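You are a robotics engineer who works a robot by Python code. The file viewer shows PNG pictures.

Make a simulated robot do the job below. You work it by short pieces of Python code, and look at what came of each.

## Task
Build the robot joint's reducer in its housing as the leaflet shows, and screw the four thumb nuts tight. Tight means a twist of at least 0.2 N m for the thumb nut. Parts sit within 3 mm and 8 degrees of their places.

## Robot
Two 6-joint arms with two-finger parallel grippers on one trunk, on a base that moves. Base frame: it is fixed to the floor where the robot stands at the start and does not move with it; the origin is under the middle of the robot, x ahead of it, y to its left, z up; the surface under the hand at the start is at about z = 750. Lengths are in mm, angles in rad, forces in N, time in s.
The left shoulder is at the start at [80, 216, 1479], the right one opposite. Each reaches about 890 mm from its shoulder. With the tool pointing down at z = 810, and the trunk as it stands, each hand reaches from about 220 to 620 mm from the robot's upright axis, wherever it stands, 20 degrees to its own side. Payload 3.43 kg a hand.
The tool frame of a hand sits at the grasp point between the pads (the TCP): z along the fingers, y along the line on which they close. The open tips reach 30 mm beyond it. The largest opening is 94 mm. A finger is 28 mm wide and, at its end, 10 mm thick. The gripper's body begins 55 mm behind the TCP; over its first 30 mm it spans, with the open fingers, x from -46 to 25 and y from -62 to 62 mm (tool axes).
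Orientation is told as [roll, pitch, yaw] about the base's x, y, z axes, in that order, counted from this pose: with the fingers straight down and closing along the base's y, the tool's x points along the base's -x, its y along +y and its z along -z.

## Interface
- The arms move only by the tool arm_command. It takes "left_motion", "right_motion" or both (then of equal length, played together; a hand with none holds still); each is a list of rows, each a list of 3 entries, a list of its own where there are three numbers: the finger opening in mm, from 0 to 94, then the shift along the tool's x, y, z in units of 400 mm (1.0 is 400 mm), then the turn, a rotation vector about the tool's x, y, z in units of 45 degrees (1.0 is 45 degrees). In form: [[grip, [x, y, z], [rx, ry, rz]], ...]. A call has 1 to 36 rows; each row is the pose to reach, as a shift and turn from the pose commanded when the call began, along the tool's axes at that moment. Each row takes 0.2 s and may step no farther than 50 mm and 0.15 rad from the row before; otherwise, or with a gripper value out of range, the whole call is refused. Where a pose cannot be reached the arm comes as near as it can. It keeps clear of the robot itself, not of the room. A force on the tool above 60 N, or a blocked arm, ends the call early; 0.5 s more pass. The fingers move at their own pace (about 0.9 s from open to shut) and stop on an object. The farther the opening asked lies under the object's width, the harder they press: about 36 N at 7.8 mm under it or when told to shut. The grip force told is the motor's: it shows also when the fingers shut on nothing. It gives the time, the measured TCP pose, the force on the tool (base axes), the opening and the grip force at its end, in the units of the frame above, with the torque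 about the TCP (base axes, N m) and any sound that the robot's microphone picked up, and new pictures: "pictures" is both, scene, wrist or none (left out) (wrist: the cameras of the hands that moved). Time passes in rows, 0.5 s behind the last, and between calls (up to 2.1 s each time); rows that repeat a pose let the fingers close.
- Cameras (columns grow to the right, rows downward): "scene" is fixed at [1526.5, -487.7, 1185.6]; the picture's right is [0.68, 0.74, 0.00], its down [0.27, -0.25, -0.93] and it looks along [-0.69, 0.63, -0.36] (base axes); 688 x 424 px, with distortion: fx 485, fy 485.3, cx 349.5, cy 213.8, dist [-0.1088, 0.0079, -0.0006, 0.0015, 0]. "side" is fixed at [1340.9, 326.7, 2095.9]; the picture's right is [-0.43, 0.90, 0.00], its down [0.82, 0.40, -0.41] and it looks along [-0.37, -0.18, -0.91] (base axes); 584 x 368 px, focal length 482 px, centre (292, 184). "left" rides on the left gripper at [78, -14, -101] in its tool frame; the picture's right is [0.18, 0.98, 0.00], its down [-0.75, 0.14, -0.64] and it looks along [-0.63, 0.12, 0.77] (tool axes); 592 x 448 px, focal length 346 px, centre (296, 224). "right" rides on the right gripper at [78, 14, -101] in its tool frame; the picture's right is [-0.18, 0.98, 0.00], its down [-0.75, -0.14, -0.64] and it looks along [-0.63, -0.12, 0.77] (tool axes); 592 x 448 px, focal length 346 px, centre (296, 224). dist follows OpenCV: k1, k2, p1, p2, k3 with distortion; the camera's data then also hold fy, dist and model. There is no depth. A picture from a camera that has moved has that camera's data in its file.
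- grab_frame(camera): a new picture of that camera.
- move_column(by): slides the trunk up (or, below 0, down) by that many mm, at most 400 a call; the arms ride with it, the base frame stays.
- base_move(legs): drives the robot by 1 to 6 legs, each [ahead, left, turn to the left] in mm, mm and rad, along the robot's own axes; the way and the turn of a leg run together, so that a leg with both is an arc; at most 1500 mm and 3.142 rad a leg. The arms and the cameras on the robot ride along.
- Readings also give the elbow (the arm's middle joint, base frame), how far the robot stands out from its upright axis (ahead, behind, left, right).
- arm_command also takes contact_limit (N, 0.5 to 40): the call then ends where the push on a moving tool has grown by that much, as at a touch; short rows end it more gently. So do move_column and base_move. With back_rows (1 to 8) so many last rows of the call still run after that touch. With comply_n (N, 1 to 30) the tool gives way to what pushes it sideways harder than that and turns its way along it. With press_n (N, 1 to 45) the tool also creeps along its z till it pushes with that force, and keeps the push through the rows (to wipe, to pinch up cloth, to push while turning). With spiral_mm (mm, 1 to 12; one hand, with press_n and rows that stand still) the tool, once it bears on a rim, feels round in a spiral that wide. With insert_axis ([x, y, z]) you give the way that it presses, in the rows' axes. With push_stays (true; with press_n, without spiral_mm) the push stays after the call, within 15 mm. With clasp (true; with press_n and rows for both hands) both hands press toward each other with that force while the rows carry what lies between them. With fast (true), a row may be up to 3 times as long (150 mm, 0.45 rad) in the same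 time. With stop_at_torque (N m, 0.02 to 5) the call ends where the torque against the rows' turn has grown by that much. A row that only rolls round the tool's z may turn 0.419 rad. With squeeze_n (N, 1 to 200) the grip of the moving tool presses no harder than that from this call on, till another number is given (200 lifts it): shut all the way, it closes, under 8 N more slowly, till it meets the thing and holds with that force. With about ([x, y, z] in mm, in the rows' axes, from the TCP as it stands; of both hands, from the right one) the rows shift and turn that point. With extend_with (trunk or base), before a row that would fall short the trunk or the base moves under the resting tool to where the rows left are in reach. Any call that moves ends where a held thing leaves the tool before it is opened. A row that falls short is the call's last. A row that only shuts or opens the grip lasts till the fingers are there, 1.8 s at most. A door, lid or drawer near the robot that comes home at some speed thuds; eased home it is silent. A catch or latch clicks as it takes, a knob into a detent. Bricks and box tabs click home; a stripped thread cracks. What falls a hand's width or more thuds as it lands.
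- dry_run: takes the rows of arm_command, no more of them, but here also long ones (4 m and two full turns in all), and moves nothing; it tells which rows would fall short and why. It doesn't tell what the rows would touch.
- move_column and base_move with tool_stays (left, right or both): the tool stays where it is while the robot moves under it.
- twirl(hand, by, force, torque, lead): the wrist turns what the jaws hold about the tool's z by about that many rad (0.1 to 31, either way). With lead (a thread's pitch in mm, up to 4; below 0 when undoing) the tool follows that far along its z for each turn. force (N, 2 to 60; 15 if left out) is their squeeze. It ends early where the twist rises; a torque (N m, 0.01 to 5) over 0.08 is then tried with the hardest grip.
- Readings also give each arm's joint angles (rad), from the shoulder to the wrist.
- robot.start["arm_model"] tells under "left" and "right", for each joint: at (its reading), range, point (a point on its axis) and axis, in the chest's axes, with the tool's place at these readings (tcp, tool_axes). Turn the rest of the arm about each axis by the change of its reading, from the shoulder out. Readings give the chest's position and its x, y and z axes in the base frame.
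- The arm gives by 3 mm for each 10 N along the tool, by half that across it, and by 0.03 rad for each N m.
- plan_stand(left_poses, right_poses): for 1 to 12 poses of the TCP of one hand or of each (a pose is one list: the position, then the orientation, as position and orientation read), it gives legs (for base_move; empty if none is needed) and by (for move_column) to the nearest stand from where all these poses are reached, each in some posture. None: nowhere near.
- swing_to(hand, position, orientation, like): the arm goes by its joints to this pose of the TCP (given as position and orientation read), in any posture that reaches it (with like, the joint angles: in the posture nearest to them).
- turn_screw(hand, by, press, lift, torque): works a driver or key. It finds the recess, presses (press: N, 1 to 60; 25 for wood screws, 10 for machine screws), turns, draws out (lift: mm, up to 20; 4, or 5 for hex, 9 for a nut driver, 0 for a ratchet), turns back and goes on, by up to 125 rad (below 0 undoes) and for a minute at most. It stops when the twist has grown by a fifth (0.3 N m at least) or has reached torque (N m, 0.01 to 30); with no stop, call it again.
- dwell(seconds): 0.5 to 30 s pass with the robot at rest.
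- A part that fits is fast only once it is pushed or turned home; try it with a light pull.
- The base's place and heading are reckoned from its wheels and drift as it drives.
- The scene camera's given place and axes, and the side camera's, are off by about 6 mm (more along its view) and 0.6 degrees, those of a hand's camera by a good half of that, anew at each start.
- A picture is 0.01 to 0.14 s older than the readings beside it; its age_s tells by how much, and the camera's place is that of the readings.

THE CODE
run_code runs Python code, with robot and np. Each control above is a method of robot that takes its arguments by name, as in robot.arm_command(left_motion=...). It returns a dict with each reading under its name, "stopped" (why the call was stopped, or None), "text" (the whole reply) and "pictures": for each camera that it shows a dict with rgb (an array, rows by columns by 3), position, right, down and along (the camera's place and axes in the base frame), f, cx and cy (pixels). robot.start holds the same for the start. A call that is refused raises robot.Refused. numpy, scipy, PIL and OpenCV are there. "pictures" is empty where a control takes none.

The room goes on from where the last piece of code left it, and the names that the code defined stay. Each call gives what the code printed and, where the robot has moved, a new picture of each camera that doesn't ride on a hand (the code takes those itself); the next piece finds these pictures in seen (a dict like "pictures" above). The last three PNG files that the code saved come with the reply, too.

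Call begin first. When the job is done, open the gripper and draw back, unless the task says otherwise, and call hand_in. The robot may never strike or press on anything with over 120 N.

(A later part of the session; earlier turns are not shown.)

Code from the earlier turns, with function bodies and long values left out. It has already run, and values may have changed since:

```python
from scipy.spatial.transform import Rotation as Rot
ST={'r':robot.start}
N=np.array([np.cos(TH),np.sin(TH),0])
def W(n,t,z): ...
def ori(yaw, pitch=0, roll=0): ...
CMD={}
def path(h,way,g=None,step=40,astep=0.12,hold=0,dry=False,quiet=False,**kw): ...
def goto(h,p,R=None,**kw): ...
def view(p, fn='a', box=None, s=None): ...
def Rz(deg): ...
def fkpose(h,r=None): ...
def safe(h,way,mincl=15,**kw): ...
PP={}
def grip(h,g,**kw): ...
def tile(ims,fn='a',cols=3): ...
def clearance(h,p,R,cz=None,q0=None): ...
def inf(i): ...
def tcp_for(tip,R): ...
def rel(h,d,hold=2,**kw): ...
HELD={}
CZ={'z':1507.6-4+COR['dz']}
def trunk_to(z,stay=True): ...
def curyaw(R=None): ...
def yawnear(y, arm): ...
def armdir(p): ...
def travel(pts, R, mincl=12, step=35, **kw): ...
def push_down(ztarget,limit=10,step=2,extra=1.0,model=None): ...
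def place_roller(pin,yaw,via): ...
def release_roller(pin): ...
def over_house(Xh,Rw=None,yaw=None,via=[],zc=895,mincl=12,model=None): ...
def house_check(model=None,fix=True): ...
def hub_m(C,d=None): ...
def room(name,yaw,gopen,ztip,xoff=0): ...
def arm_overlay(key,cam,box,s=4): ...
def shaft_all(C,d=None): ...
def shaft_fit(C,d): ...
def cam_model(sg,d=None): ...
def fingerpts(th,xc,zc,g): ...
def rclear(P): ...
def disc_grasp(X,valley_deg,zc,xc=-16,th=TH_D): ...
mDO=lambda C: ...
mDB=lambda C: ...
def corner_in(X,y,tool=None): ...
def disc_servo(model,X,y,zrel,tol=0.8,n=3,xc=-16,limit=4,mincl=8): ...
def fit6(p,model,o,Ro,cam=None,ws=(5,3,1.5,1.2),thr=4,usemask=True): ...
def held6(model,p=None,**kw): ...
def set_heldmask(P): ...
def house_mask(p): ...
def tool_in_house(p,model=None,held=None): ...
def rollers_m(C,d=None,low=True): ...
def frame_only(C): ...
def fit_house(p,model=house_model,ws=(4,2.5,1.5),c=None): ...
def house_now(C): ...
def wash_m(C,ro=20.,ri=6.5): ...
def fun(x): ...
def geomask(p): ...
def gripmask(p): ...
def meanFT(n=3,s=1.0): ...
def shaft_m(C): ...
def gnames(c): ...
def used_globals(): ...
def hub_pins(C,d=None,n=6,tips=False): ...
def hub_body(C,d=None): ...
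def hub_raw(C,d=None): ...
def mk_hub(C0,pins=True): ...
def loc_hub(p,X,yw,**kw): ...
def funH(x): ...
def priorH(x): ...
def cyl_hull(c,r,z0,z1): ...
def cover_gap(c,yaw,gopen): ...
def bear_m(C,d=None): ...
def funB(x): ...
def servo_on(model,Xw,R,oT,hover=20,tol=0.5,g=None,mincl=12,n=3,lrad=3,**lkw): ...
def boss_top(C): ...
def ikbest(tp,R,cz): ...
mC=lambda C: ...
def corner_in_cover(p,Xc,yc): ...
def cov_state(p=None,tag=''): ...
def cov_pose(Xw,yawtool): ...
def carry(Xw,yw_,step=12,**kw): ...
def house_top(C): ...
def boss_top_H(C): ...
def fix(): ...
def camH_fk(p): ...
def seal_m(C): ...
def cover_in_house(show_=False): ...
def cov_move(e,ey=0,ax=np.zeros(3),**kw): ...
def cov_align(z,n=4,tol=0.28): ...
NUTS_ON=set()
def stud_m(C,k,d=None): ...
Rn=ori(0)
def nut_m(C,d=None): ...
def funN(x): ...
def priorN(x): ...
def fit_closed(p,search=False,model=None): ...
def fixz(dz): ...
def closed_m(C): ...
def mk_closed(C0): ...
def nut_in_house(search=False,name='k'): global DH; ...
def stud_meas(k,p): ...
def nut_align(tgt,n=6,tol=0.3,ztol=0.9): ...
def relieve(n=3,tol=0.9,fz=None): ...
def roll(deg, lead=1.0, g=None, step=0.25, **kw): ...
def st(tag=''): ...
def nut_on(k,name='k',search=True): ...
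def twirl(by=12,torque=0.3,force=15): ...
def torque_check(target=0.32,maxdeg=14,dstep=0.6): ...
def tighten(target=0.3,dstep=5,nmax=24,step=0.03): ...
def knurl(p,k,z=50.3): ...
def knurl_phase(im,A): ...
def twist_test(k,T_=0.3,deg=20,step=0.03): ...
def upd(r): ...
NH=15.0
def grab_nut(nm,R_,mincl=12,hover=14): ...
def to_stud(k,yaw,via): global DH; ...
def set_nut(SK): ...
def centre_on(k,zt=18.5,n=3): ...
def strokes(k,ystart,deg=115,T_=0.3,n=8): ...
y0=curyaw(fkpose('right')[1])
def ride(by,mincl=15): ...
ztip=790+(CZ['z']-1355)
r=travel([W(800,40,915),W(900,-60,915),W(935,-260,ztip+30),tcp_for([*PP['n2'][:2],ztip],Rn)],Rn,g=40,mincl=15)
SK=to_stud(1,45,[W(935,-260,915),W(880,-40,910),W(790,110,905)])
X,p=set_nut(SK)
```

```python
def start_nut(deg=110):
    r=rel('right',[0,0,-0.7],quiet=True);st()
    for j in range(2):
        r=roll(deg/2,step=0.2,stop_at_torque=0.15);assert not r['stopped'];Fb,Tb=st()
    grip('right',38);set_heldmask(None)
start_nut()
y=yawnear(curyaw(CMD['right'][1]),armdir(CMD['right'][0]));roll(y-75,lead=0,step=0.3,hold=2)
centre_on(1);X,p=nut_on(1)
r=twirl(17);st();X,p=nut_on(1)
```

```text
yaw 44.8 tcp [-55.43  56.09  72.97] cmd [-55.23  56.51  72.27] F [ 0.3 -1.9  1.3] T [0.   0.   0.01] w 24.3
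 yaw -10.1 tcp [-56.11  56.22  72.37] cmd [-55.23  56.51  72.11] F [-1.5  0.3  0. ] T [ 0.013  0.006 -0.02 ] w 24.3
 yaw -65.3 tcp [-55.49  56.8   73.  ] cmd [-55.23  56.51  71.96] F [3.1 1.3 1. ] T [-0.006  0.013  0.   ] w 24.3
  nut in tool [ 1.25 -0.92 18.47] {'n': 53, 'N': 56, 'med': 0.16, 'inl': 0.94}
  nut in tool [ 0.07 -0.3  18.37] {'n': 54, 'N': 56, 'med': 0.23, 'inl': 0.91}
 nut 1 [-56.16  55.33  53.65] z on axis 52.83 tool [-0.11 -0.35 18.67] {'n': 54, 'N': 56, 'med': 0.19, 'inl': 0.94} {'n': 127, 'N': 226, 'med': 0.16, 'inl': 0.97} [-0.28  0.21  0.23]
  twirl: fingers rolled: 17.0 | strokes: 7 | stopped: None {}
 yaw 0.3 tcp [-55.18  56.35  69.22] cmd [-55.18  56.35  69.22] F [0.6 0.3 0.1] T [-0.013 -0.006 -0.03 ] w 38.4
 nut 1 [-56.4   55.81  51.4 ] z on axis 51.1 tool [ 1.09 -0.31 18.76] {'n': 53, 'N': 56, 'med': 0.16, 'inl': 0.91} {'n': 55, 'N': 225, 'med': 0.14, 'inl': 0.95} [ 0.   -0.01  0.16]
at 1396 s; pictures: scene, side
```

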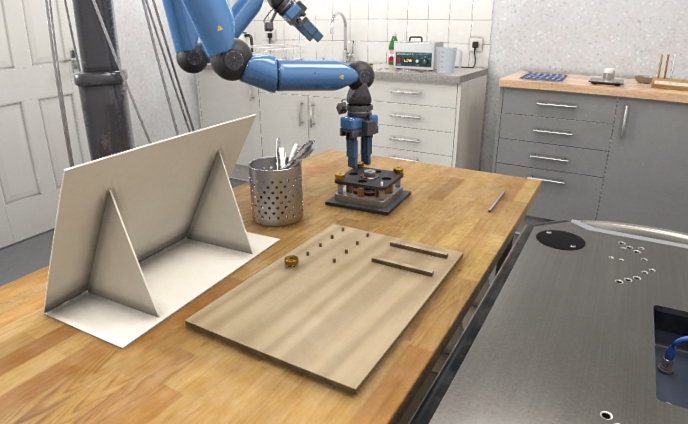

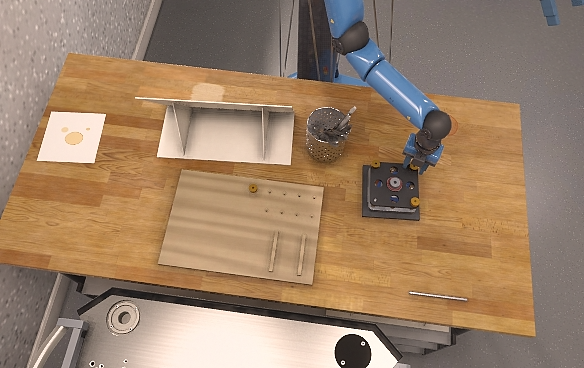

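```python
def finish(k,ytest):
    y=yawnear(curyaw(CMD['right'][1]),armdir(CMD['right'][0]));p0=CMD['right'][0].copy()
    roll(y-ytest,lead=0,step=0.3,hold=1);goto('right',p0,ori(ytest),hold=2,quiet=True);centre_on(k,n=2)
    grip('right',0,squeeze_n=200);y0=curyaw(fkpose('right')[1])
    r=roll(45,lead=0.5,step=0.05,hold=0,stop_at_torque=0.37);print(' margin',round(y0-curyaw(fkpose('right')[1]),1),r['right_width'],r['right_wrist_torque'],r['stopped'])
    grip('right',38);goto('right',CMD['right'][0],ori(ytest),hold=2,quiet=True);centre_on(k,n=2)
    im,d=twist_test(k,0.28);return im
goto('right',CMD['right'][0],ori(0),hold=2,quiet=True)
strokes(1,80,deg=140)
im=finish(1,45);tile([im],'a',1)
```

```text
nut in tool [-0.35  0.68 19.67] {'n': 53, 'N': 56, 'med': 0.21, 'inl': 0.96}
  nut in tool [-0.32  0.68 19.67] {'n': 49, 'N': 56, 'med': 0.17, 'inl': 0.94}
  nut in tool [ 0.59 -0.74 18.18] {'n': 51, 'N': 56, 'med': 0.11, 'inl': 0.96}
 stroke 0 yaw -60.0 w 24.4 T [0.0, 0.05, 0.05] F [1.8, -3.5, 3.5] None
  nut in tool [ 1.39 -0.47 17.55] {'n': 52, 'N': 56, 'med': 0.19, 'inl': 0.96}
  nut in tool [ 0.32 -0.01 18.4 ] {'n': 54, 'N': 56, 'med': 0.14, 'inl': 0.96}
 stroke 1 yaw -60.0 w 24.4 T [0.05, 0.02, 0.01] F [1.8, 1.9, 0.2] None
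  nut in tool [ 0.63 -1.08 18.79] {'n': 54, 'N': 56, 'med': 0.17, 'inl': 0.93}
  nut in tool [-0.04 -0.41 18.77] {'n': 53, 'N': 56, 'med': 0.16, 'inl': 0.96}
 stroke 2 yaw -59.5 w 23.8 T [0.03, -0.01, 0.29] F [1.5, 2.4, -1.3] None
  nut in tool [-0.61 -0.19 18.25] {'n': 51, 'N': 56, 'med': 0.18, 'inl': 0.94}
  nut in tool [-0.37 -0.23 18.1 ] {'n': 52, 'N': 56, 'med': 0.19, 'inl': 0.94}
right NT [702.  169.2 850. ] rpy [-0.  -0.4 46.7] F(H) [-0.3 -0.5  1. ] Tq [0.02, 0.01, -0.09] w 23.9 g 36.0 {'stopped': 'stopped in row 7 (right hand'}
 stroke 3 yaw 46.7 w 23.9 T [0.02, 0.01, -0.09] F [-0.1, -0.6, 1.0] stopped in row 7 (right hand): the torque grew by the amount asked; the commanded pose is now the measured one
  nut in tool [ 0.35  0.25 17.24] {'n': 52, 'N': 56, 'med': 0.21, 'inl': 0.9}
  nut in tool [ 0.37 -1.01 19.07] {'n': 52, 'N': 56, 'med': 0.27, 'inl': 0.92}
  nut in tool [-0.47  0.01 18.94] {'n': 52, 'N': 56, 'med': 0.17, 'inl': 0.92}
right NT [701.1 169.1 849.6] rpy [ 0.  -0.  23.9] F(H) [ 0.8 -0.4  0.5] Tq [0.06, -0.02, -0.07] w 23.9 g 35.9 {'stopped': 'stopped in row 10 (right han'}
 margin 21.2 23.9 [0.06, -0.02, -0.07] stopped in row 10 (right hand): the torque grew by the amount asked; the commanded pose is now the measured one
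  nut in tool [-0.8  -0.64 18.27] {'n': 53, 'N': 56, 'med': 0.22, 'inl': 0.96}
  nut in tool [-0.81 -0.66 18.38] {'n': 54, 'N': 56, 'med': 0.23, 'inl': 0.93}
  nut in tool [ 1.11 -0.12 18.25] {'n': 53, 'N': 56, 'med': 0.2, 'inl': 0.94}
 nut 1 [-56.52  55.22  50.31] z on axis 49.35 tool [ 1.13 -0.12 18.27] {'n': 53, 'N': 56, 'med': 0.2, 'inl': 0.96} {'n': 145, 'N': 223, 'med': 0.18, 'inl': 0.96} [-0.01  0.02  0.21]
  width 24.3 -> 23.8 T -0.01 -> 0.21 rolled 19.5 | None
 nut 1 [-56.34  55.22  50.05] z on axis 49.34 tool [ 1.02 -0.02 18.27] {'n': 52, 'N': 56, 'med': 0.19, 'inl': 0.9} {'n': 144, 'N': 223, 'med': 0.17, 'inl': 0.97} [0.04 0.02 0.21]
  nut turned clockwise by 1.2 deg (mod 20), match 0.99
at 1453 s; pictures: scene, side, a.png
```

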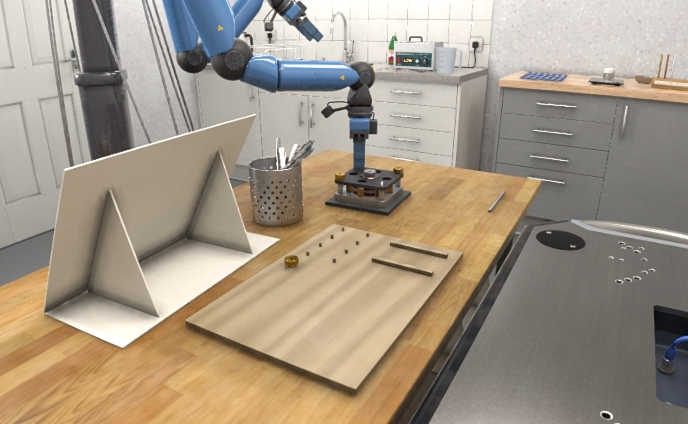

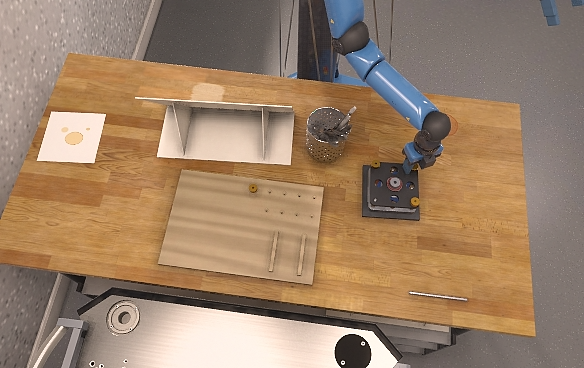

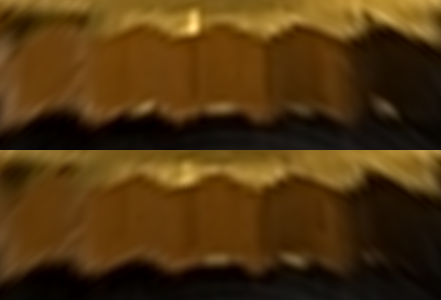

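```python
goto('right',CMD['right'][0],ori(22),hold=2,quiet=True);centre_on(1,n=2)
im1,d=twist_test(1,0.3,deg=12);im2,d=twist_test(1,0.3,deg=12);tile([im1,im2],'a',2)
```

```text
nut in tool [ 0.93  0.49 18.76] {'n': 56, 'N': 56, 'med': 0.14, 'inl': 0.93}
  nut in tool [-0.26 -0.04 17.91] {'n': 53, 'N': 56, 'med': 0.22, 'inl': 0.92}
 nut 1 [-56.32  55.42  50.04] z on axis 49.79 tool [-0.25 -0.05 17.89] {'n': 53, 'N': 56, 'med': 0.21, 'inl': 0.91} {'n': 112, 'N': 225, 'med': 0.16, 'inl': 0.95} [0.01 0.05 0.17]
right NT [701.8 168.6 848.7] rpy [ 0.  -0.  21.4] F(H) [-0.5 -0.5  0. ] Tq [0.01, -0.01, -0.04] w 24.2 g 36.2 {'stopped': 'stopped in row 3 (right hand'}
  width 24.2 -> 24.2 T 0.03 -> -0.04 rolled 0.9 | stopped in row 3 (right hand): the torque grew by the amount asked; the commanded pose is now the measured one
 nut 1 [-56.24  55.44  49.96] z on axis 49.8 tool [-0.64 -0.23 18.05] {'n': 54, 'N': 56, 'med': 0.18, 'inl': 0.98} {'n': 113, 'N': 224, 'med': 0.18, 'inl': 0.95} [0.01 0.07 0.1 ]
  nut turned clockwise by 1.3 deg (mod 20), match 0.97
 nut 1 [-56.28  55.51  50.05] z on axis 49.82 tool [-0.66 -0.23 18.07] {'n': 54, 'N': 56, 'med': 0.19, 'inl': 0.98} {'n': 112, 'N': 224, 'med': 0.17, 'inl': 0.95} [0.01 0.11 0.1 ]
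right NT [701.3 168.7 850. ] rpy [ 0.  -0.2 21.5] F(H) [-1.6 -1.2  0.8] Tq [-0.03, 0.0, -0.09] w 24.1 g 36.3 {'stopped': 'stopped in row 3 (right hand'}
  width 24.1 -> 24.1 T 0.01 -> -0.09 rolled 1.0 | stopped in row 3 (right hand): the torque grew by the amount asked; the commanded pose is now the measured one
 nut 1 [-56.51  55.51  50.38] z on axis 49.81 tool [-1.03  0.04 18.61] {'n': 54, 'N': 56, 'med': 0.17, 'inl': 0.94} {'n': 113, 'N': 224, 'med': 0.16, 'inl': 0.96} [ 0.09 -0.01  0.13]
  nut turned clockwise by -0.1 deg (mod 20), match 0.99
at 1462 s; pictures: scene, side, a.png
```

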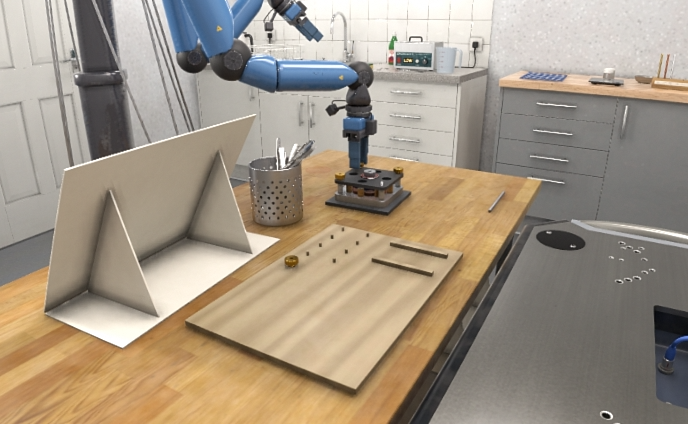

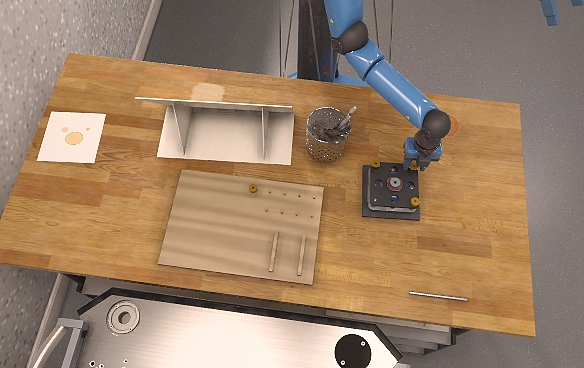

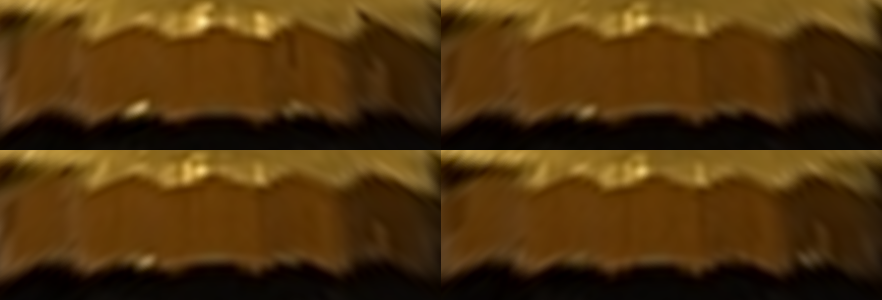

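```python
NUTS_ON.add(1)
r=rel('right',[0,0,40],step=6,contact_limit=5)
Xn1=np.r_[PP['n1'][:2],778]
for yaw,pitch in [(0,0),(0,-8),(0,-12),(0,-16),(-100,10),(-130,10),(-150,12),(-130,15),(30,-12),(-30,-12)]:
    R_=ori(yaw,pitch);tp=Xn1-R_@[0,0,20];out=[]
    for cz in (1505,1495,1480):
        e,c,q=clearance('right',tp,R_,cz,np.array([1.1,0.5,0,0.8,0,-1.4,np.radians(armdir(tp)-yaw)]));out.append((cz,float(e),min(c.values()),min(c,key=c.get),float(q[3].round(2))))
    print(yaw,pitch,out)
print(ST['r']['trunk travel left (down, up)'],CZ)
```

```text
right NT [702.1 168.3 891.4] rpy [ 0.  -0.2 22.4] F(H) [ 0.3 -0.   0.1] Tq [-0.01, 0.04, 0.01] w 38.1 g 0.1 {}
0 0 [(1505, 0.0, 4, 'fore', 0.83), (1495, 0.0, -2, 'fore', 0.9), (1480, 0.0, -12, 'fore', 1.0)]
0 -8 [(1505, 0.0, 33, 'fore', 0.56), (1495, 0.0, 22, 'fore', 0.67), (1480, 0.0, 9, 'fore', 0.8)]
0 -12 [(1505, 2.2, 65, 'fore', 0.22), (1495, 0.0, 44, 'fore', 0.46), (1480, 0.0, 24, 'fore', 0.65)]
0 -16 [(1505, 13.6, 70, 'fore', 0.22), (1495, 7.3, 68, 'fore', 0.22), (1480, 0.0, 51, 'fore', 0.38)]
-100 10 [(1505, 0.0, 14, 'fore', 0.75), (1495, 0.0, 6, 'fore', 0.83), (1480, 0.0, -5, 'fore', 0.93)]
-130 10 [(1505, 0.0, 30, 'fore', 0.6), (1495, 0.0, 20, 'fore', 0.71), (1480, 0.0, 7, 'fore', 0.83)]
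-150 12 [(1505, 0.0, 55, 'fore', 0.35), (1495, 0.0, 37, 'fore', 0.54), (1480, 0.0, 20, 'fore', 0.7)]
-130 15 [(1505, 0.0, 45, 'hand', 0.31), (1495, 0.0, 38, 'fore', 0.53), (1480, 0.0, 20, 'fore', 0.69)]
30 -12 [(1505, 0.0, 55, 'fore', 0.36), (1495, 0.0, 37, 'fore', 0.54), (1480, 0.0, 20, 'fore', 0.7)]
-30 -12 [(1505, 0.0, 50, 'fore', 0.32), (1495, 0.0, 32, 'fore', 0.53), (1480, 0.0, 15, 'fore', 0.69)]
[-785.0, 55.0] {'z': np.float64(1452.1640197049464)}
at 1464 s; pictures: scene, side
```

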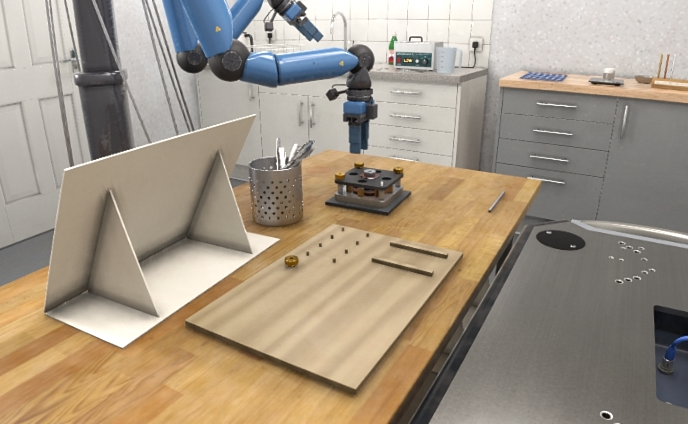

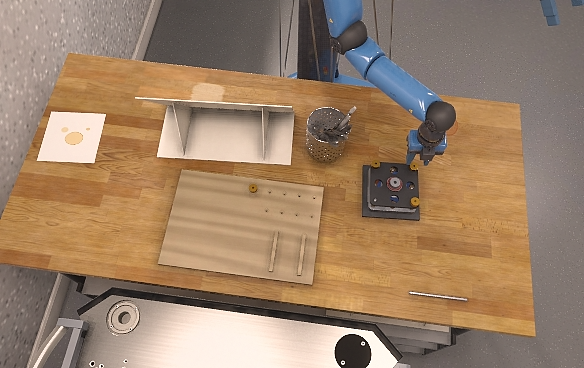

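```python
Rq=ori(0,-8)
r=travel([W(800,100,915),W(860,-20,915)],Rq,g=40,mincl=15)
trunk_to(1502)
r=travel([W(860,-200,880),Xn1+[0,0,55]-Rq@[0,0,20]],Rq,g=40,mincl=15)
r=safe('right',[(Xn1+[0,0,24]-Rq@[0,0,20],Rq)],step=10,hold=2,quiet=True,mincl=15)
grab_nut('n1',Rq)
print(np.degrees(Rot.from_matrix(HELD['R']).as_rotvec()))
```

```text
trunk 1502.0 1502.1 None [860.5 -19.5 917. ]
n1 [ 808.  -295.5  779.7] {'n': 52, 'N': 56, 'med': 0.14, 'inl': 1.0}
 hover [ 807.8 -295.1  778.7] {'n': 55, 'N': 56, 'med': 0.17, 'inl': 0.96}
 o [ 0.08 -0.32 19.52] {'n': 55, 'N': 56, 'med': 0.18, 'inl': 0.95}
right NT [ 811.1 -295.7  798.3] rpy [ 0.   8.3 -0.2] F(H) [-0.2  0.3  0.1] Tq [-0.03, 0.02, 0.01] w 23.9 g 36.5 {}
  free [-0.1  -0.11 19.41] {'n': 36, 'N': 56, 'med': 0.14, 'inl': 0.89}
  in hand [-0.14 -0.11 19.46] {'n': 35, 'N': 56, 'med': 0.15, 'inl': 0.86}
[  0.241 171.58    0.049]
at 1476 s; pictures: scene, side, a.png
```

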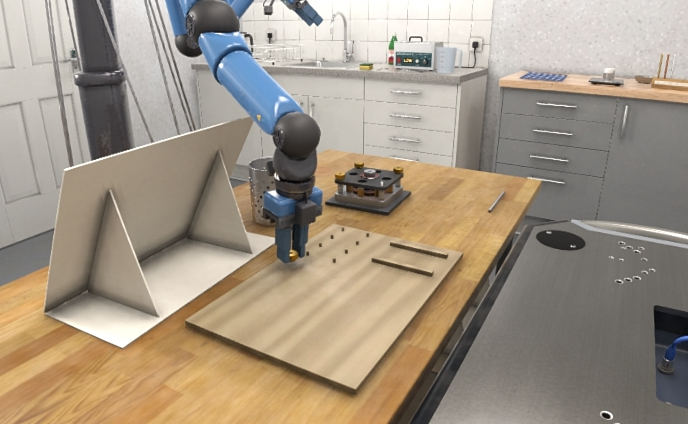

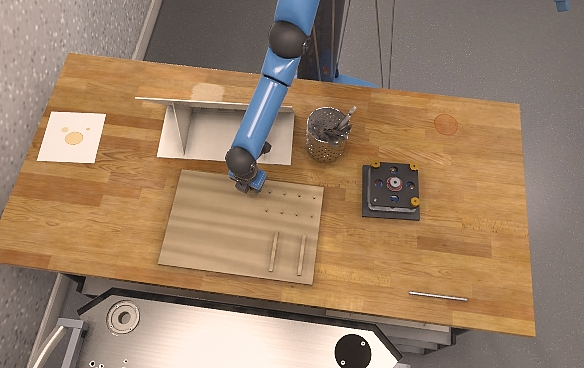

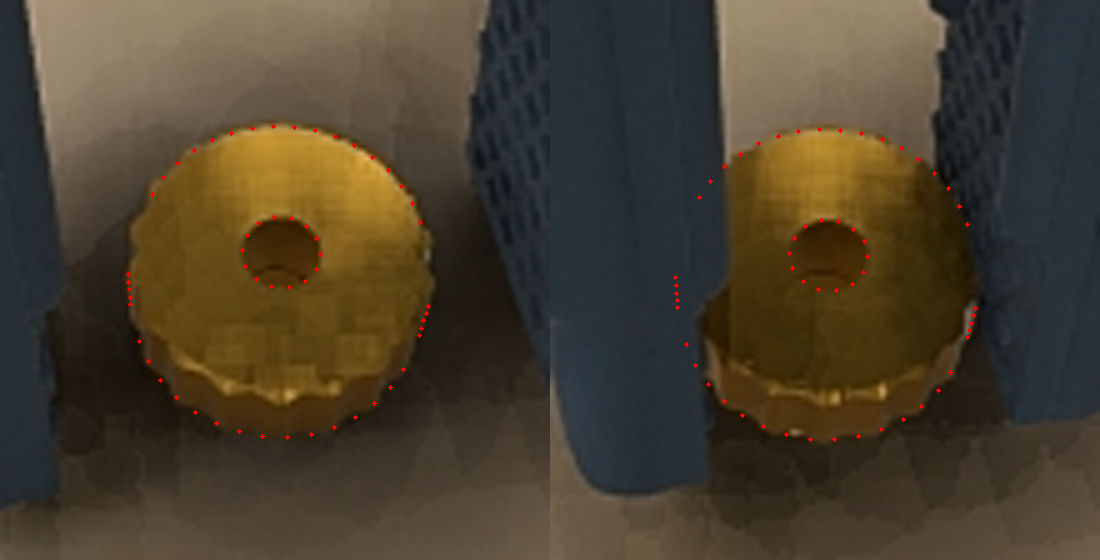

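```python
r=safe('right',[(CMD['right'][0]+[0,0,45]+N*15,None)],step=12,quiet=True,mincl=15)
r=travel([W(860,-200,880),W(870,-20,915)],Rq,mincl=15)
trunk_to(1455)
SK=to_stud(3,157,[W(860,10,915)])
X=nut_align([*SK,44.6+NH+1.2],n=5,tol=0.35)
for j in range(5):
    r=rel('right',[0,0,-(X[2]-52)],step=0.5,hold=1,contact_limit=3.5,quiet=True)
    relieve(2,tol=1.2);X,Ro,info,p=nut_in_house();print(' now',X.round(2),inf(info))
    if X[2]<54.8: break
    if X[2]>57.5:
        rel('right',[0,0,1.2],quiet=True);X=nut_align([*(SK+[-0.3,-0.3]),X[2]+1.2],n=3,tol=0.35)
view(p,'a',(200,200,420,380),4)
```

```text
trunk 1455.4 1455.7 None [867.  -20.8 918.1]
[ 57.18 -57.9   91.  ] {'n': 57, 'N': 222, 'med': 0.14, 'inl': 0.93} [ 0.9 -0.3  0.4] [-0.   -0.02  0.05]
Traceback (most recent call last):
  File "code200", line 4, in <module>
    SK=to_stud(3,157,[W(860,10,915)])
  File "code188", line 7, in to_stud
    assert info['inl']>0.78 and info['n']>60 and np.abs(info['a']).max()<0.5
           ^^^^^^^^^^^^^^^^^^^^^^^^^^^^^^^^^^^^^^^^^^^^^^^^^^^^^^^^^^^^^^^^^
AssertionError
at 1487 s; pictures: scene, side, b.png
```

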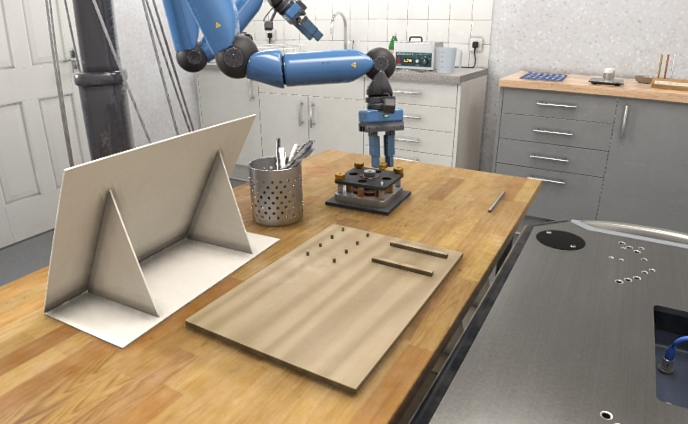

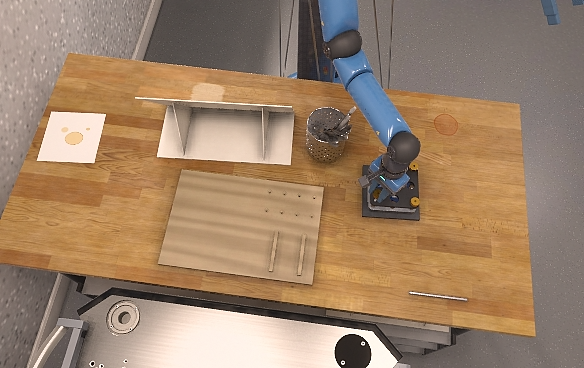

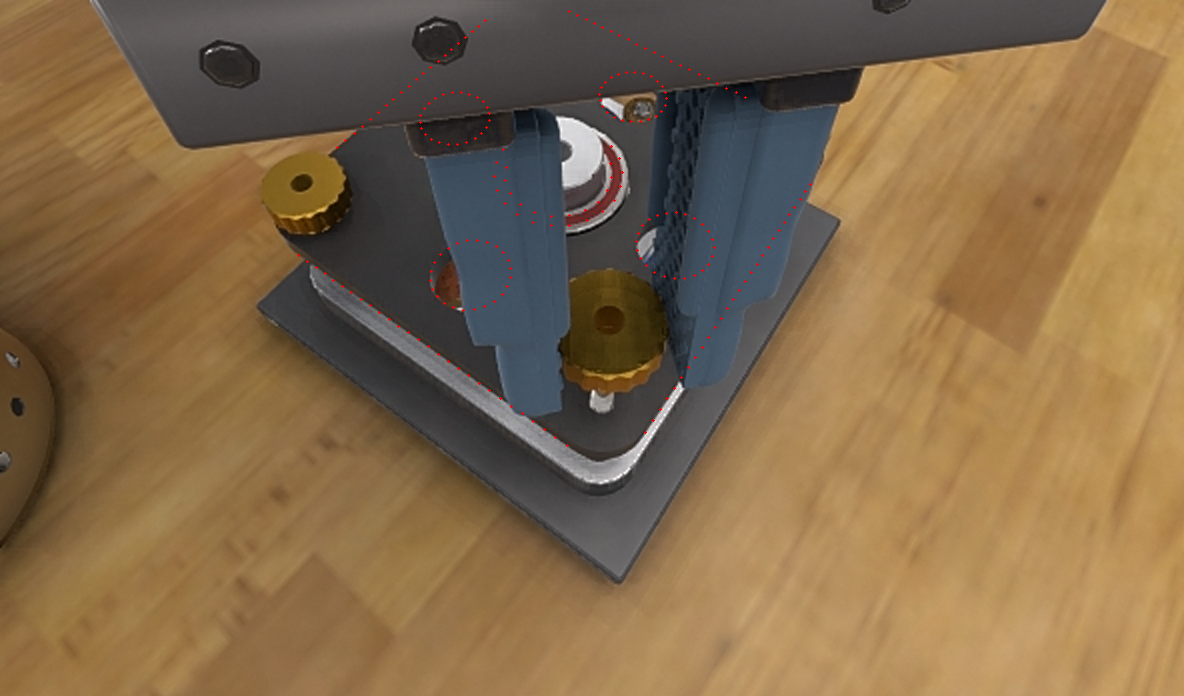

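```python
SK=to_stud(3,62,[])
X=nut_align([*SK,44.6+NH+1.2],n=5,tol=0.35)
for j in range(5):
    r=rel('right',[0,0,-(X[2]-52)],step=0.5,hold=1,contact_limit=3.5,quiet=True)
    relieve(2,tol=1.2);X,Ro,info,p=nut_in_house();print(' now',X.round(2),inf(info))
    if X[2]<54.8: break
    if X[2]>57.5:
        rel('right',[0,0,1.2],quiet=True);X=nut_align([*(SK+[-0.2,-0.3]),X[2]+1.2],n=3,tol=0.35)
view(p,'a',(200,200,420,380),4)
```

```text
[ 55.75 -57.18  90.01] {'n': 150, 'N': 224, 'med': 0.14, 'inl': 0.91} [ 0.2 -0.3 -0.1] [-0.02  0.01  0.16]
stud [0. 0. 0.] {'n': 0, 'N': 16, 'med': None, 'inl': 0}
  e [-0.59 -0.87 -2.24] tilt [0.09 0.04] {'n': 143, 'N': 224, 'med': 0.21, 'inl': 0.89}
  e [ 0.21 -0.57  0.76] tilt [0.18 0.06] {'n': 145, 'N': 224, 'med': 0.2, 'inl': 0.88}
  e [-0.36  0.89 -0.81] tilt [ 0.17 -0.02] {'n': 143, 'N': 224, 'med': 0.16, 'inl': 0.89}
  e [0.35 1.16 0.74] tilt [0.12 0.05] {'n': 142, 'N': 224, 'med': 0.16, 'inl': 0.92}
  e [ 0.52  0.07 -0.4 ] tilt [0.12 0.05] {'n': 143, 'N': 224, 'med': 0.16, 'inl': 0.87}
  e [ 0.5   0.09 -0.37] tilt [0.12 0.06] {'n': 142, 'N': 224, 'med': 0.16, 'inl': 0.87}
right NT [822.1  66.8 860.5] rpy [-0.1  8.5 62. ] F(H) [ 0.5 -0.   0.6] Tq [-0.02, -0.01, -0.04] w 23.9 g 36.2 {'stopped': 'stopped in row 8 (right hand'}
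  F [-0.82 -1.5   0.5 ] [-0.1    0.019  0.02 ]
  F [-0.59  0.13  0.8 ] [-0.078  0.02   0.03 ]
 now [ 56.03 -55.42  59.35] {'n': 143, 'N': 224, 'med': 0.17, 'inl': 0.92}
  e [-0.47 -1.23  0.72] tilt [ 0.14 -0.04] {'n': 144, 'N': 224, 'med': 0.17, 'inl': 0.9}
  e [0.04 0.37 0.04] tilt [0.13 0.02] {'n': 145, 'N': 224, 'med': 0.19, 'inl': 0.89}
  e [ 0.35 -0.71  0.6 ] tilt [0.09 0.09] {'n': 136, 'N': 224, 'med': 0.16, 'inl': 0.91}
  e [-0.44  0.06 -0.05] tilt [0.16 0.03] {'n': 141, 'N': 224, 'med': 0.16, 'inl': 0.92}
right NT [821.4  65.4 855. ] rpy [-0.1  8.6 61.9] F(H) [-0.1 -1.6 -1.7] Tq [-0.02, 0.0, -0.03] w 23.9 g 35.9 {'stopped': 'stopped in row 13 (right han'}
  F [-0.87 -1.91 -2.  ] [-0.015  0.017 -0.03 ]
  F [-2.69 -2.15 -2.4 ] [ 0.02   0.078 -0.01 ]
  F [-0.82 -1.5  -2.1 ] [-0.011  0.026 -0.01 ]
 now [ 56.06 -56.65  54.36] {'n': 138, 'N': 224, 'med': 0.17, 'inl': 0.93}
at 1511 s; pictures: scene, side, b.png, a.png
```

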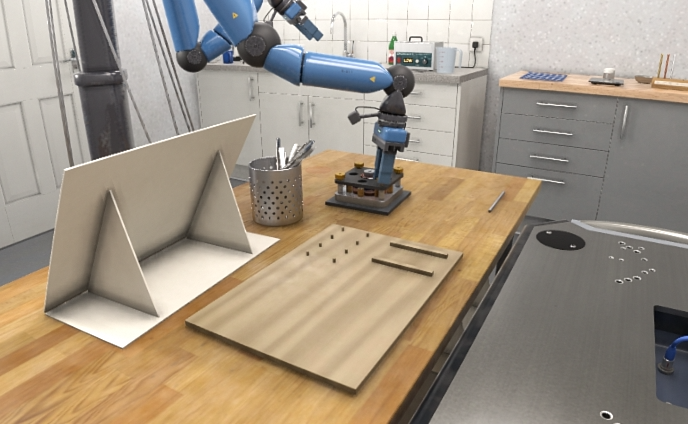

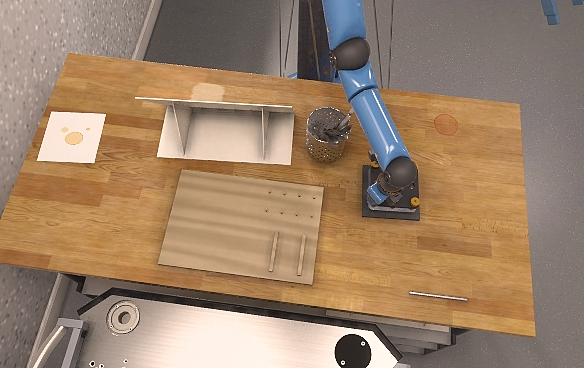

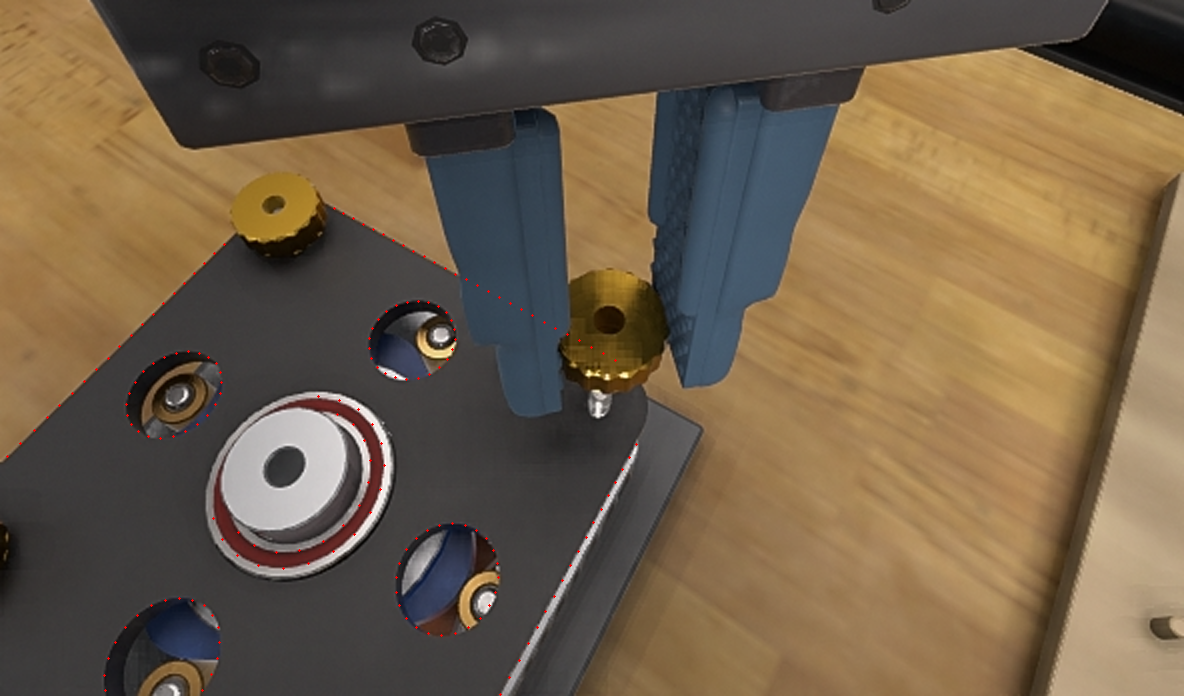

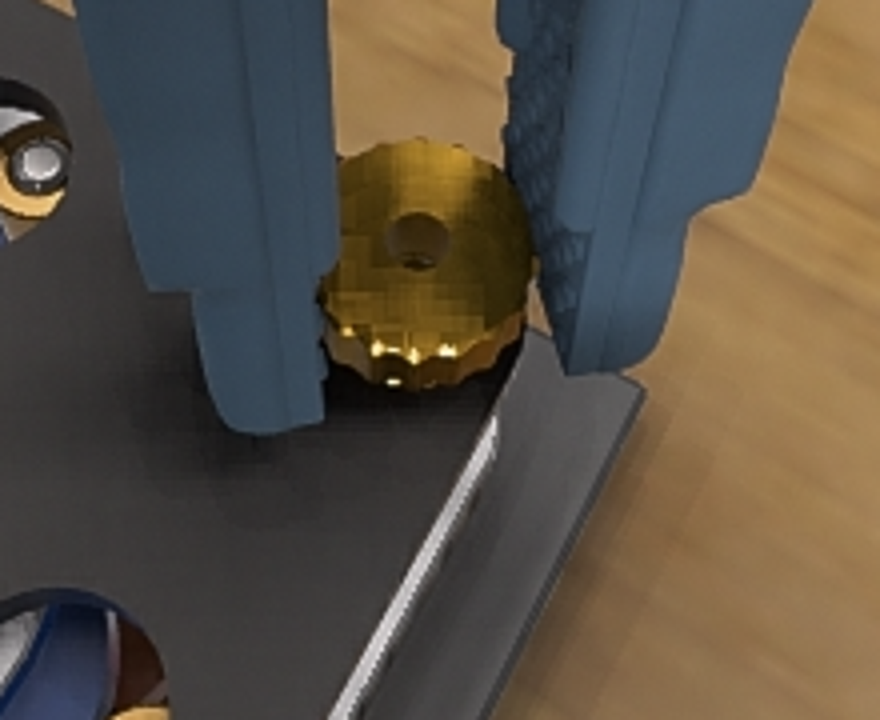

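```python
r=rel('right',[0,0,-2.5],step=0.4,hold=1,contact_limit=4,quiet=True);r=rel('right',[0,0,-0.6],quiet=True);st()
for j in range(2):
    p0,R0c=CMD['right'];c=p0+R0c@HELD['o']
    way=[(c+Rz(-a)@(p0-c)+[0,0,-a/400],Rz(-a)@R0c) for a in np.arange(6,48.1,6)]
    r=path('right',way,hold=1,quiet=True,stop_at_torque=0.15);assert not r['stopped'];st()
grip('right',40);set_heldmask(None)
c=CMD['right'][0]+CMD['right'][1]@HELD['o'];Ru=ori(curyaw(CMD['right'][1]))
r=goto('right',c+[0,0,19],Ru,astep=0.04,hold=2,contact_limit=4,quiet=True);assert not r['stopped']
y=yawnear(curyaw(CMD['right'][1]),armdir(CMD['right'][0]));roll(y-55,lead=0,step=0.3,hold=2)
centre_on(3);X,p=nut_on(3)
r=twirl(17);st();X,p=nut_on(3)
```

```text
right NT [822.2  64.8 855. ] rpy [-0.1  8.5 61.8] F(H) [-0.5 -0.4  0.6] Tq [-0.01, -0.01, 0.0] w 23.9 g 35.6 {'stopped': 'stopped in row 6 (right hand'}
 yaw 61.9 tcp [ 57.51 -55.26  72.91] cmd [ 58.02 -55.01  72.87] F [-0.4 -0.2  1.1] T [-0.015  0.017 -0.01 ] w 23.9
 yaw 14.1 tcp [ 58.44 -56.85  73.15] cmd [ 58.75 -57.11  72.75] F [-2.   2.7  2. ] T [ 0.032 -0.002 -0.01 ] w 23.9
 yaw -34.1 tcp [ 57.85 -58.66  72.97] cmd [ 57.68 -59.05  72.63] F [-1.7  1.9  3.2] T [ 0.043  0.026 -0.02 ] w 23.9
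  nut in tool [ 0.14  0.33 19.73] {'n': 56, 'N': 56, 'med': 0.13, 'inl': 0.98}
  nut in tool [ 0.11  0.3  19.62] {'n': 56, 'N': 56, 'med': 0.17, 'inl': 0.98}
  nut in tool [-0.45 -0.84 18.13] {'n': 54, 'N': 56, 'med': 0.16, 'inl': 0.96}
  nut in tool [-0.24 -0.73 17.86] {'n': 55, 'N': 56, 'med': 0.15, 'inl': 0.98}
 nut 3 [ 56.31 -56.44  53.24] z on axis 53.42 tool [-0.26 -0.74 17.92] {'n': 55, 'N': 56, 'med': 0.16, 'inl': 0.98} {'n': 120, 'N': 225, 'med': 0.18, 'inl': 0.93} [0.02 0.02 0.2 ]
  twirl: fingers rolled: 17.0 | strokes: 7 | stopped: None {}
 yaw -19.3 tcp [ 55.47 -56.85  67.98] cmd [ 55.47 -56.85  67.98] F [-1.3  0.8 -0.8] T [-0.032  0.002  0.01 ] w 38.2
 nut 3 [ 56.26 -56.43  50.78] z on axis 51.49 tool [ 0.64  0.41 17.06] {'n': 48, 'N': 56, 'med': 0.17, 'inl': 0.98} {'n': 91, 'N': 224, 'med': 0.13, 'inl': 0.96} [-0.01  0.03  0.1 ]
at 1587 s; pictures: scene, side
```

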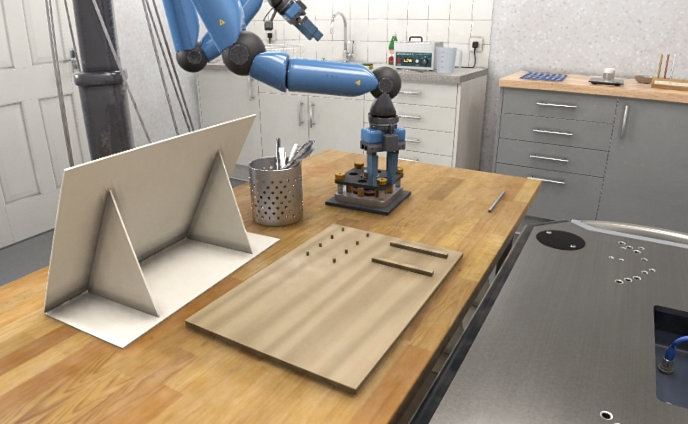

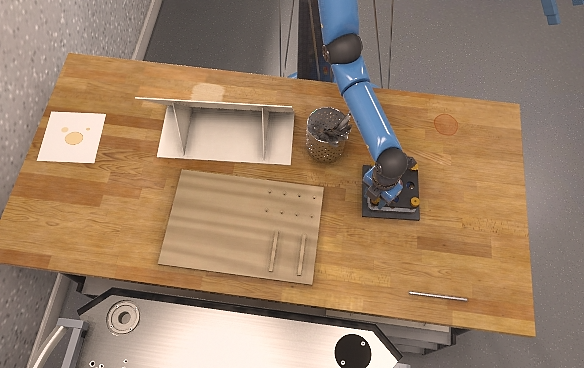

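```python
goto('right',CMD['right'][0]+[0,0,1.2],ori(-19),hold=2,quiet=True)
strokes(3,75,deg=140)
y=yawnear(curyaw(CMD['right'][1]),armdir(CMD['right'][0]));print('stopped at yaw',y)
centre_on(3,n=2)
grip('right',0,squeeze_n=200);y0=curyaw(fkpose('right')[1])
r=roll(45,lead=0.5,step=0.05,hold=0,stop_at_torque=0.37);print(' margin',round(y0-curyaw(fkpose('right')[1]),1),r['right_width'],r['right_wrist_torque'],r['stopped'])
grip('right',38);centre_on(3,n=2)
im1,d=twist_test(3,0.3,deg=12);im2,d=twist_test(3,0.3,deg=12);tile([im1,im2],'a',2)
```

```text
nut in tool [ 0.    0.14 17.98] {'n': 54, 'N': 56, 'med': 0.16, 'inl': 0.94}
 stroke 0 yaw -64.9 w 24.0 T [0.06, 0.04, 0.02] F [-2.8, 3.0, 0.7] None
  nut in tool [ 0.44  0.77 17.19] {'n': 55, 'N': 56, 'med': 0.13, 'inl': 0.91}
  nut in tool [ 0.29  0.71 17.24] {'n': 56, 'N': 56, 'med': 0.13, 'inl': 0.91}
 stroke 1 yaw -65.2 w 24.2 T [0.0, 0.01, 0.04] F [-1.4, 2.9, 0.1] None
  nut in tool [ 0.54 -0.71 17.41] {'n': 53, 'N': 56, 'med': 0.2, 'inl': 0.98}
  nut in tool [-1.14 -0.29 18.71] {'n': 52, 'N': 56, 'med': 0.16, 'inl': 0.98}
 stroke 2 yaw -64.4 w 23.9 T [0.0, -0.01, 0.21] F [1.7, 2.3, -0.3] None
  nut in tool [-1.   -1.3  20.34] {'n': 53, 'N': 56, 'med': 0.19, 'inl': 0.98}
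  nut in tool [ 0.29 -0.53 18.72] {'n': 51, 'N': 56, 'med': 0.19, 'inl': 0.92}
right NT [820.9  64.  850.3] rpy [ 0.1 -0.2 25.7] F(H) [-0.8 -0.4  0. ] Tq [0.01, -0.02, -0.15] w 23.7 g 36.2 {'stopped': 'stopped in row 10 (right han'}
 stroke 3 yaw 25.7 w 23.7 T [0.01, -0.02, -0.15] F [-0.6, -0.7, 0.0] stopped in row 10 (right hand): the torque grew by the amount asked; the commanded pose is now the measured one
stopped at yaw 25.66050638741705
  nut in tool [ 0.61  0.49 18.62] {'n': 54, 'N': 56, 'med': 0.16, 'inl': 0.94}
  nut in tool [ 0.54 -0.45 19.14] {'n': 53, 'N': 56, 'med': 0.12, 'inl': 0.98}
right NT [821.1  63.4 849.5] rpy [ 0.  -0.2  3.1] F(H) [-0.8 -1.   0.7] Tq [0.0, -0.02, -0.05] w 24.1 g 35.8 {'stopped': 'stopped in row 9 (right hand'}
 margin 22.8 24.1 [0.0, -0.02, -0.05] stopped in row 9 (right hand): the torque grew by the amount asked; the commanded pose is now the measured one
  nut in tool [ 1.18 -0.3  17.77] {'n': 52, 'N': 56, 'med': 0.15, 'inl': 0.98}
  nut in tool [ 0.57  0.44 18.3 ] {'n': 49, 'N': 56, 'med': 0.18, 'inl': 1.0}
  nut in tool [-0.06 -0.57 18.24] {'n': 48, 'N': 56, 'med': 0.15, 'inl': 0.98}
 nut 3 [ 56.21 -56.47  49.66] z on axis 50.25 tool [-0.08 -0.56 18.25] {'n': 47, 'N': 56, 'med': 0.15, 'inl': 0.98} {'n': 87, 'N': 221, 'med': 0.19, 'inl': 0.92} [0.02 0.   0.14]
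right NT [820.7  63.7 850.9] rpy [-0.1 -0.3  2.4] F(H) [-0.3  0.8  1.6] Tq [-0.04, -0.02, -0.06] w 24.0 g 36.2 {'stopped': 'stopped in row 3 (right hand'}
  width 23.9 -> 24.0 T -0.01 -> -0.06 rolled 0.7 | stopped in row 3 (right hand): the torque grew by the amount asked; the commanded pose is now the measured one
 nut 3 [ 56.44 -56.54  49.43] z on axis 50.35 tool [-0.55  0.17 18.17] {'n': 48, 'N': 56, 'med': 0.18, 'inl': 1.0} {'n': 83, 'N': 222, 'med': 0.16, 'inl': 0.9} [ 0.01 -0.02  0.25]
  nut turned clockwise by 1.3 deg (mod 20), match 0.96
 nut 3 [ 56.46 -56.55  49.41] z on axis 50.36 tool [-0.57  0.16 18.2 ] {'n': 48, 'N': 56, 'med': 0.17, 'inl': 0.98} {'n': 83, 'N': 222, 'med': 0.16, 'inl': 0.9} [ 0.01 -0.02  0.25]
right NT [820.3  64.  849.6] rpy [-0.  -0.2  2.2] F(H) [-0.2 -0.1  0.4] Tq [0.02, 0.0, -0.08] w 24.1 g 36.5 {'stopped': 'stopped in row 3 (right hand'}
  width 24.1 -> 24.1 T 0.0 -> -0.08 rolled 1.0 | stopped in row 3 (right hand): the torque grew by the amount asked; the commanded pose is now the measured one
 nut 3 [ 56.29 -56.57  49.5 ] z on axis 50.25 tool [-0.83  0.19 18.29] {'n': 50, 'N': 56, 'med': 0.16, 'inl': 0.94} {'n': 86, 'N': 222, 'med': 0.16, 'inl': 0.93} [0.01 0.01 0.12]
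  nut turned clockwise by 0.6 deg (mod 20), match 0.96
at 1641 s; pictures: scene, side, a.png
```

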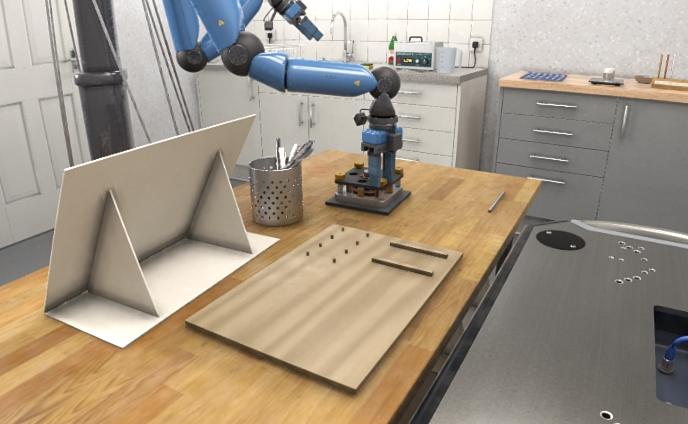

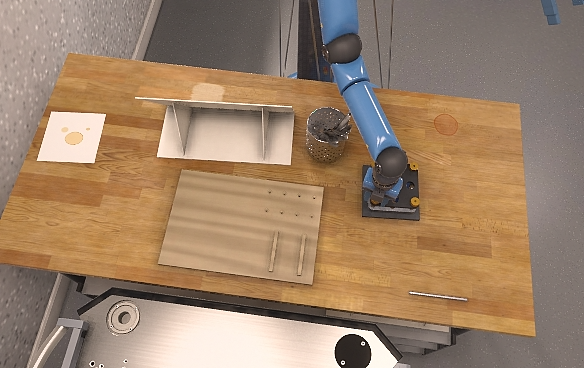

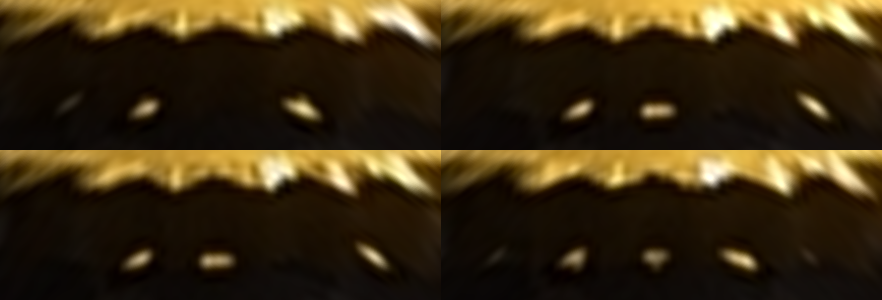

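```python
NUTS_ON.add(3)
X,pa=nut_on(3,'ka');ia,A=knurl(pa,3);y0=curyaw(fkpose('right')[1])
r=grip('right',0,squeeze_n=200);print(r['right_width'],r['right_wrist_torque'])
for deg,hold in [(0.8,0),(0.0001,0),(0.0001,5),(0.0001,15),(0.8,15),(0.8,5),(0.8,0)]:
    r=roll(deg,lead=0,step=0.02,hold=hold);print(deg,hold,'t',r['time'],'rolled',round(y0-curyaw(fkpose('right')[1]),2),'cmd',round(y0-curyaw(CMD['right'][1]),2),'T',r['right_wrist_torque'][2],'w',r['right_width'])
y1=curyaw(fkpose('right')[1]);grip('right',38);roll(y1-y0,lead=0,step=0.1,hold=2)
X,pb=nut_on(3,'kb');pb['A0']=A;ib,_=knurl(pb,3);za,zb=knurl_phase(ia,A),knurl_phase(ib,A);print('nut turned',np.degrees(np.angle((zb*np.conj(za)).sum()))/18)
```

```text
nut 3 [ 56.29 -56.56  49.5 ] z on axis 50.25 tool [-0.82  0.19 18.29] {'n': 49, 'N': 56, 'med': 0.15, 'inl': 0.94} {'n': 83, 'N': 218, 'med': 0.15, 'inl': 0.93} [0.01 0.   0.13]
24.1 [0.09, 0.01, -0.01]
0.8 0 t 1642.0 rolled 0.06 cmd 1.08 T 0.2 w 24.1
0.0001 0 t 1642.3 rolled 0.29 cmd 1.08 T 0.26 w 24.1
0.0001 5 t 1643.6 rolled 0.46 cmd 1.08 T 0.12 w 24.1
0.0001 15 t 1646.9 rolled 0.46 cmd 1.08 T 0.06 w 24.1
0.8 15 t 1650.2 rolled 1.38 cmd 1.88 T 0.11 w 24.1
0.8 5 t 1651.5 rolled 2.07 cmd 2.68 T 0.13 w 24.1
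0.8 0 t 1652.0 rolled 2.58 cmd 3.48 T 0.28 w 24.1
 nut 3 [ 56.47 -56.59  49.35] z on axis 50.35 tool [-1.44  0.56 19.2 ] {'n': 51, 'N': 56, 'med': 0.17, 'inl': 1.0} {'n': 83, 'N': 218, 'med': 0.17, 'inl': 0.92} [-0.01 -0.    0.11]
nut turned 1.7098217092376344
at 1653 s; pictures: scene, side
```

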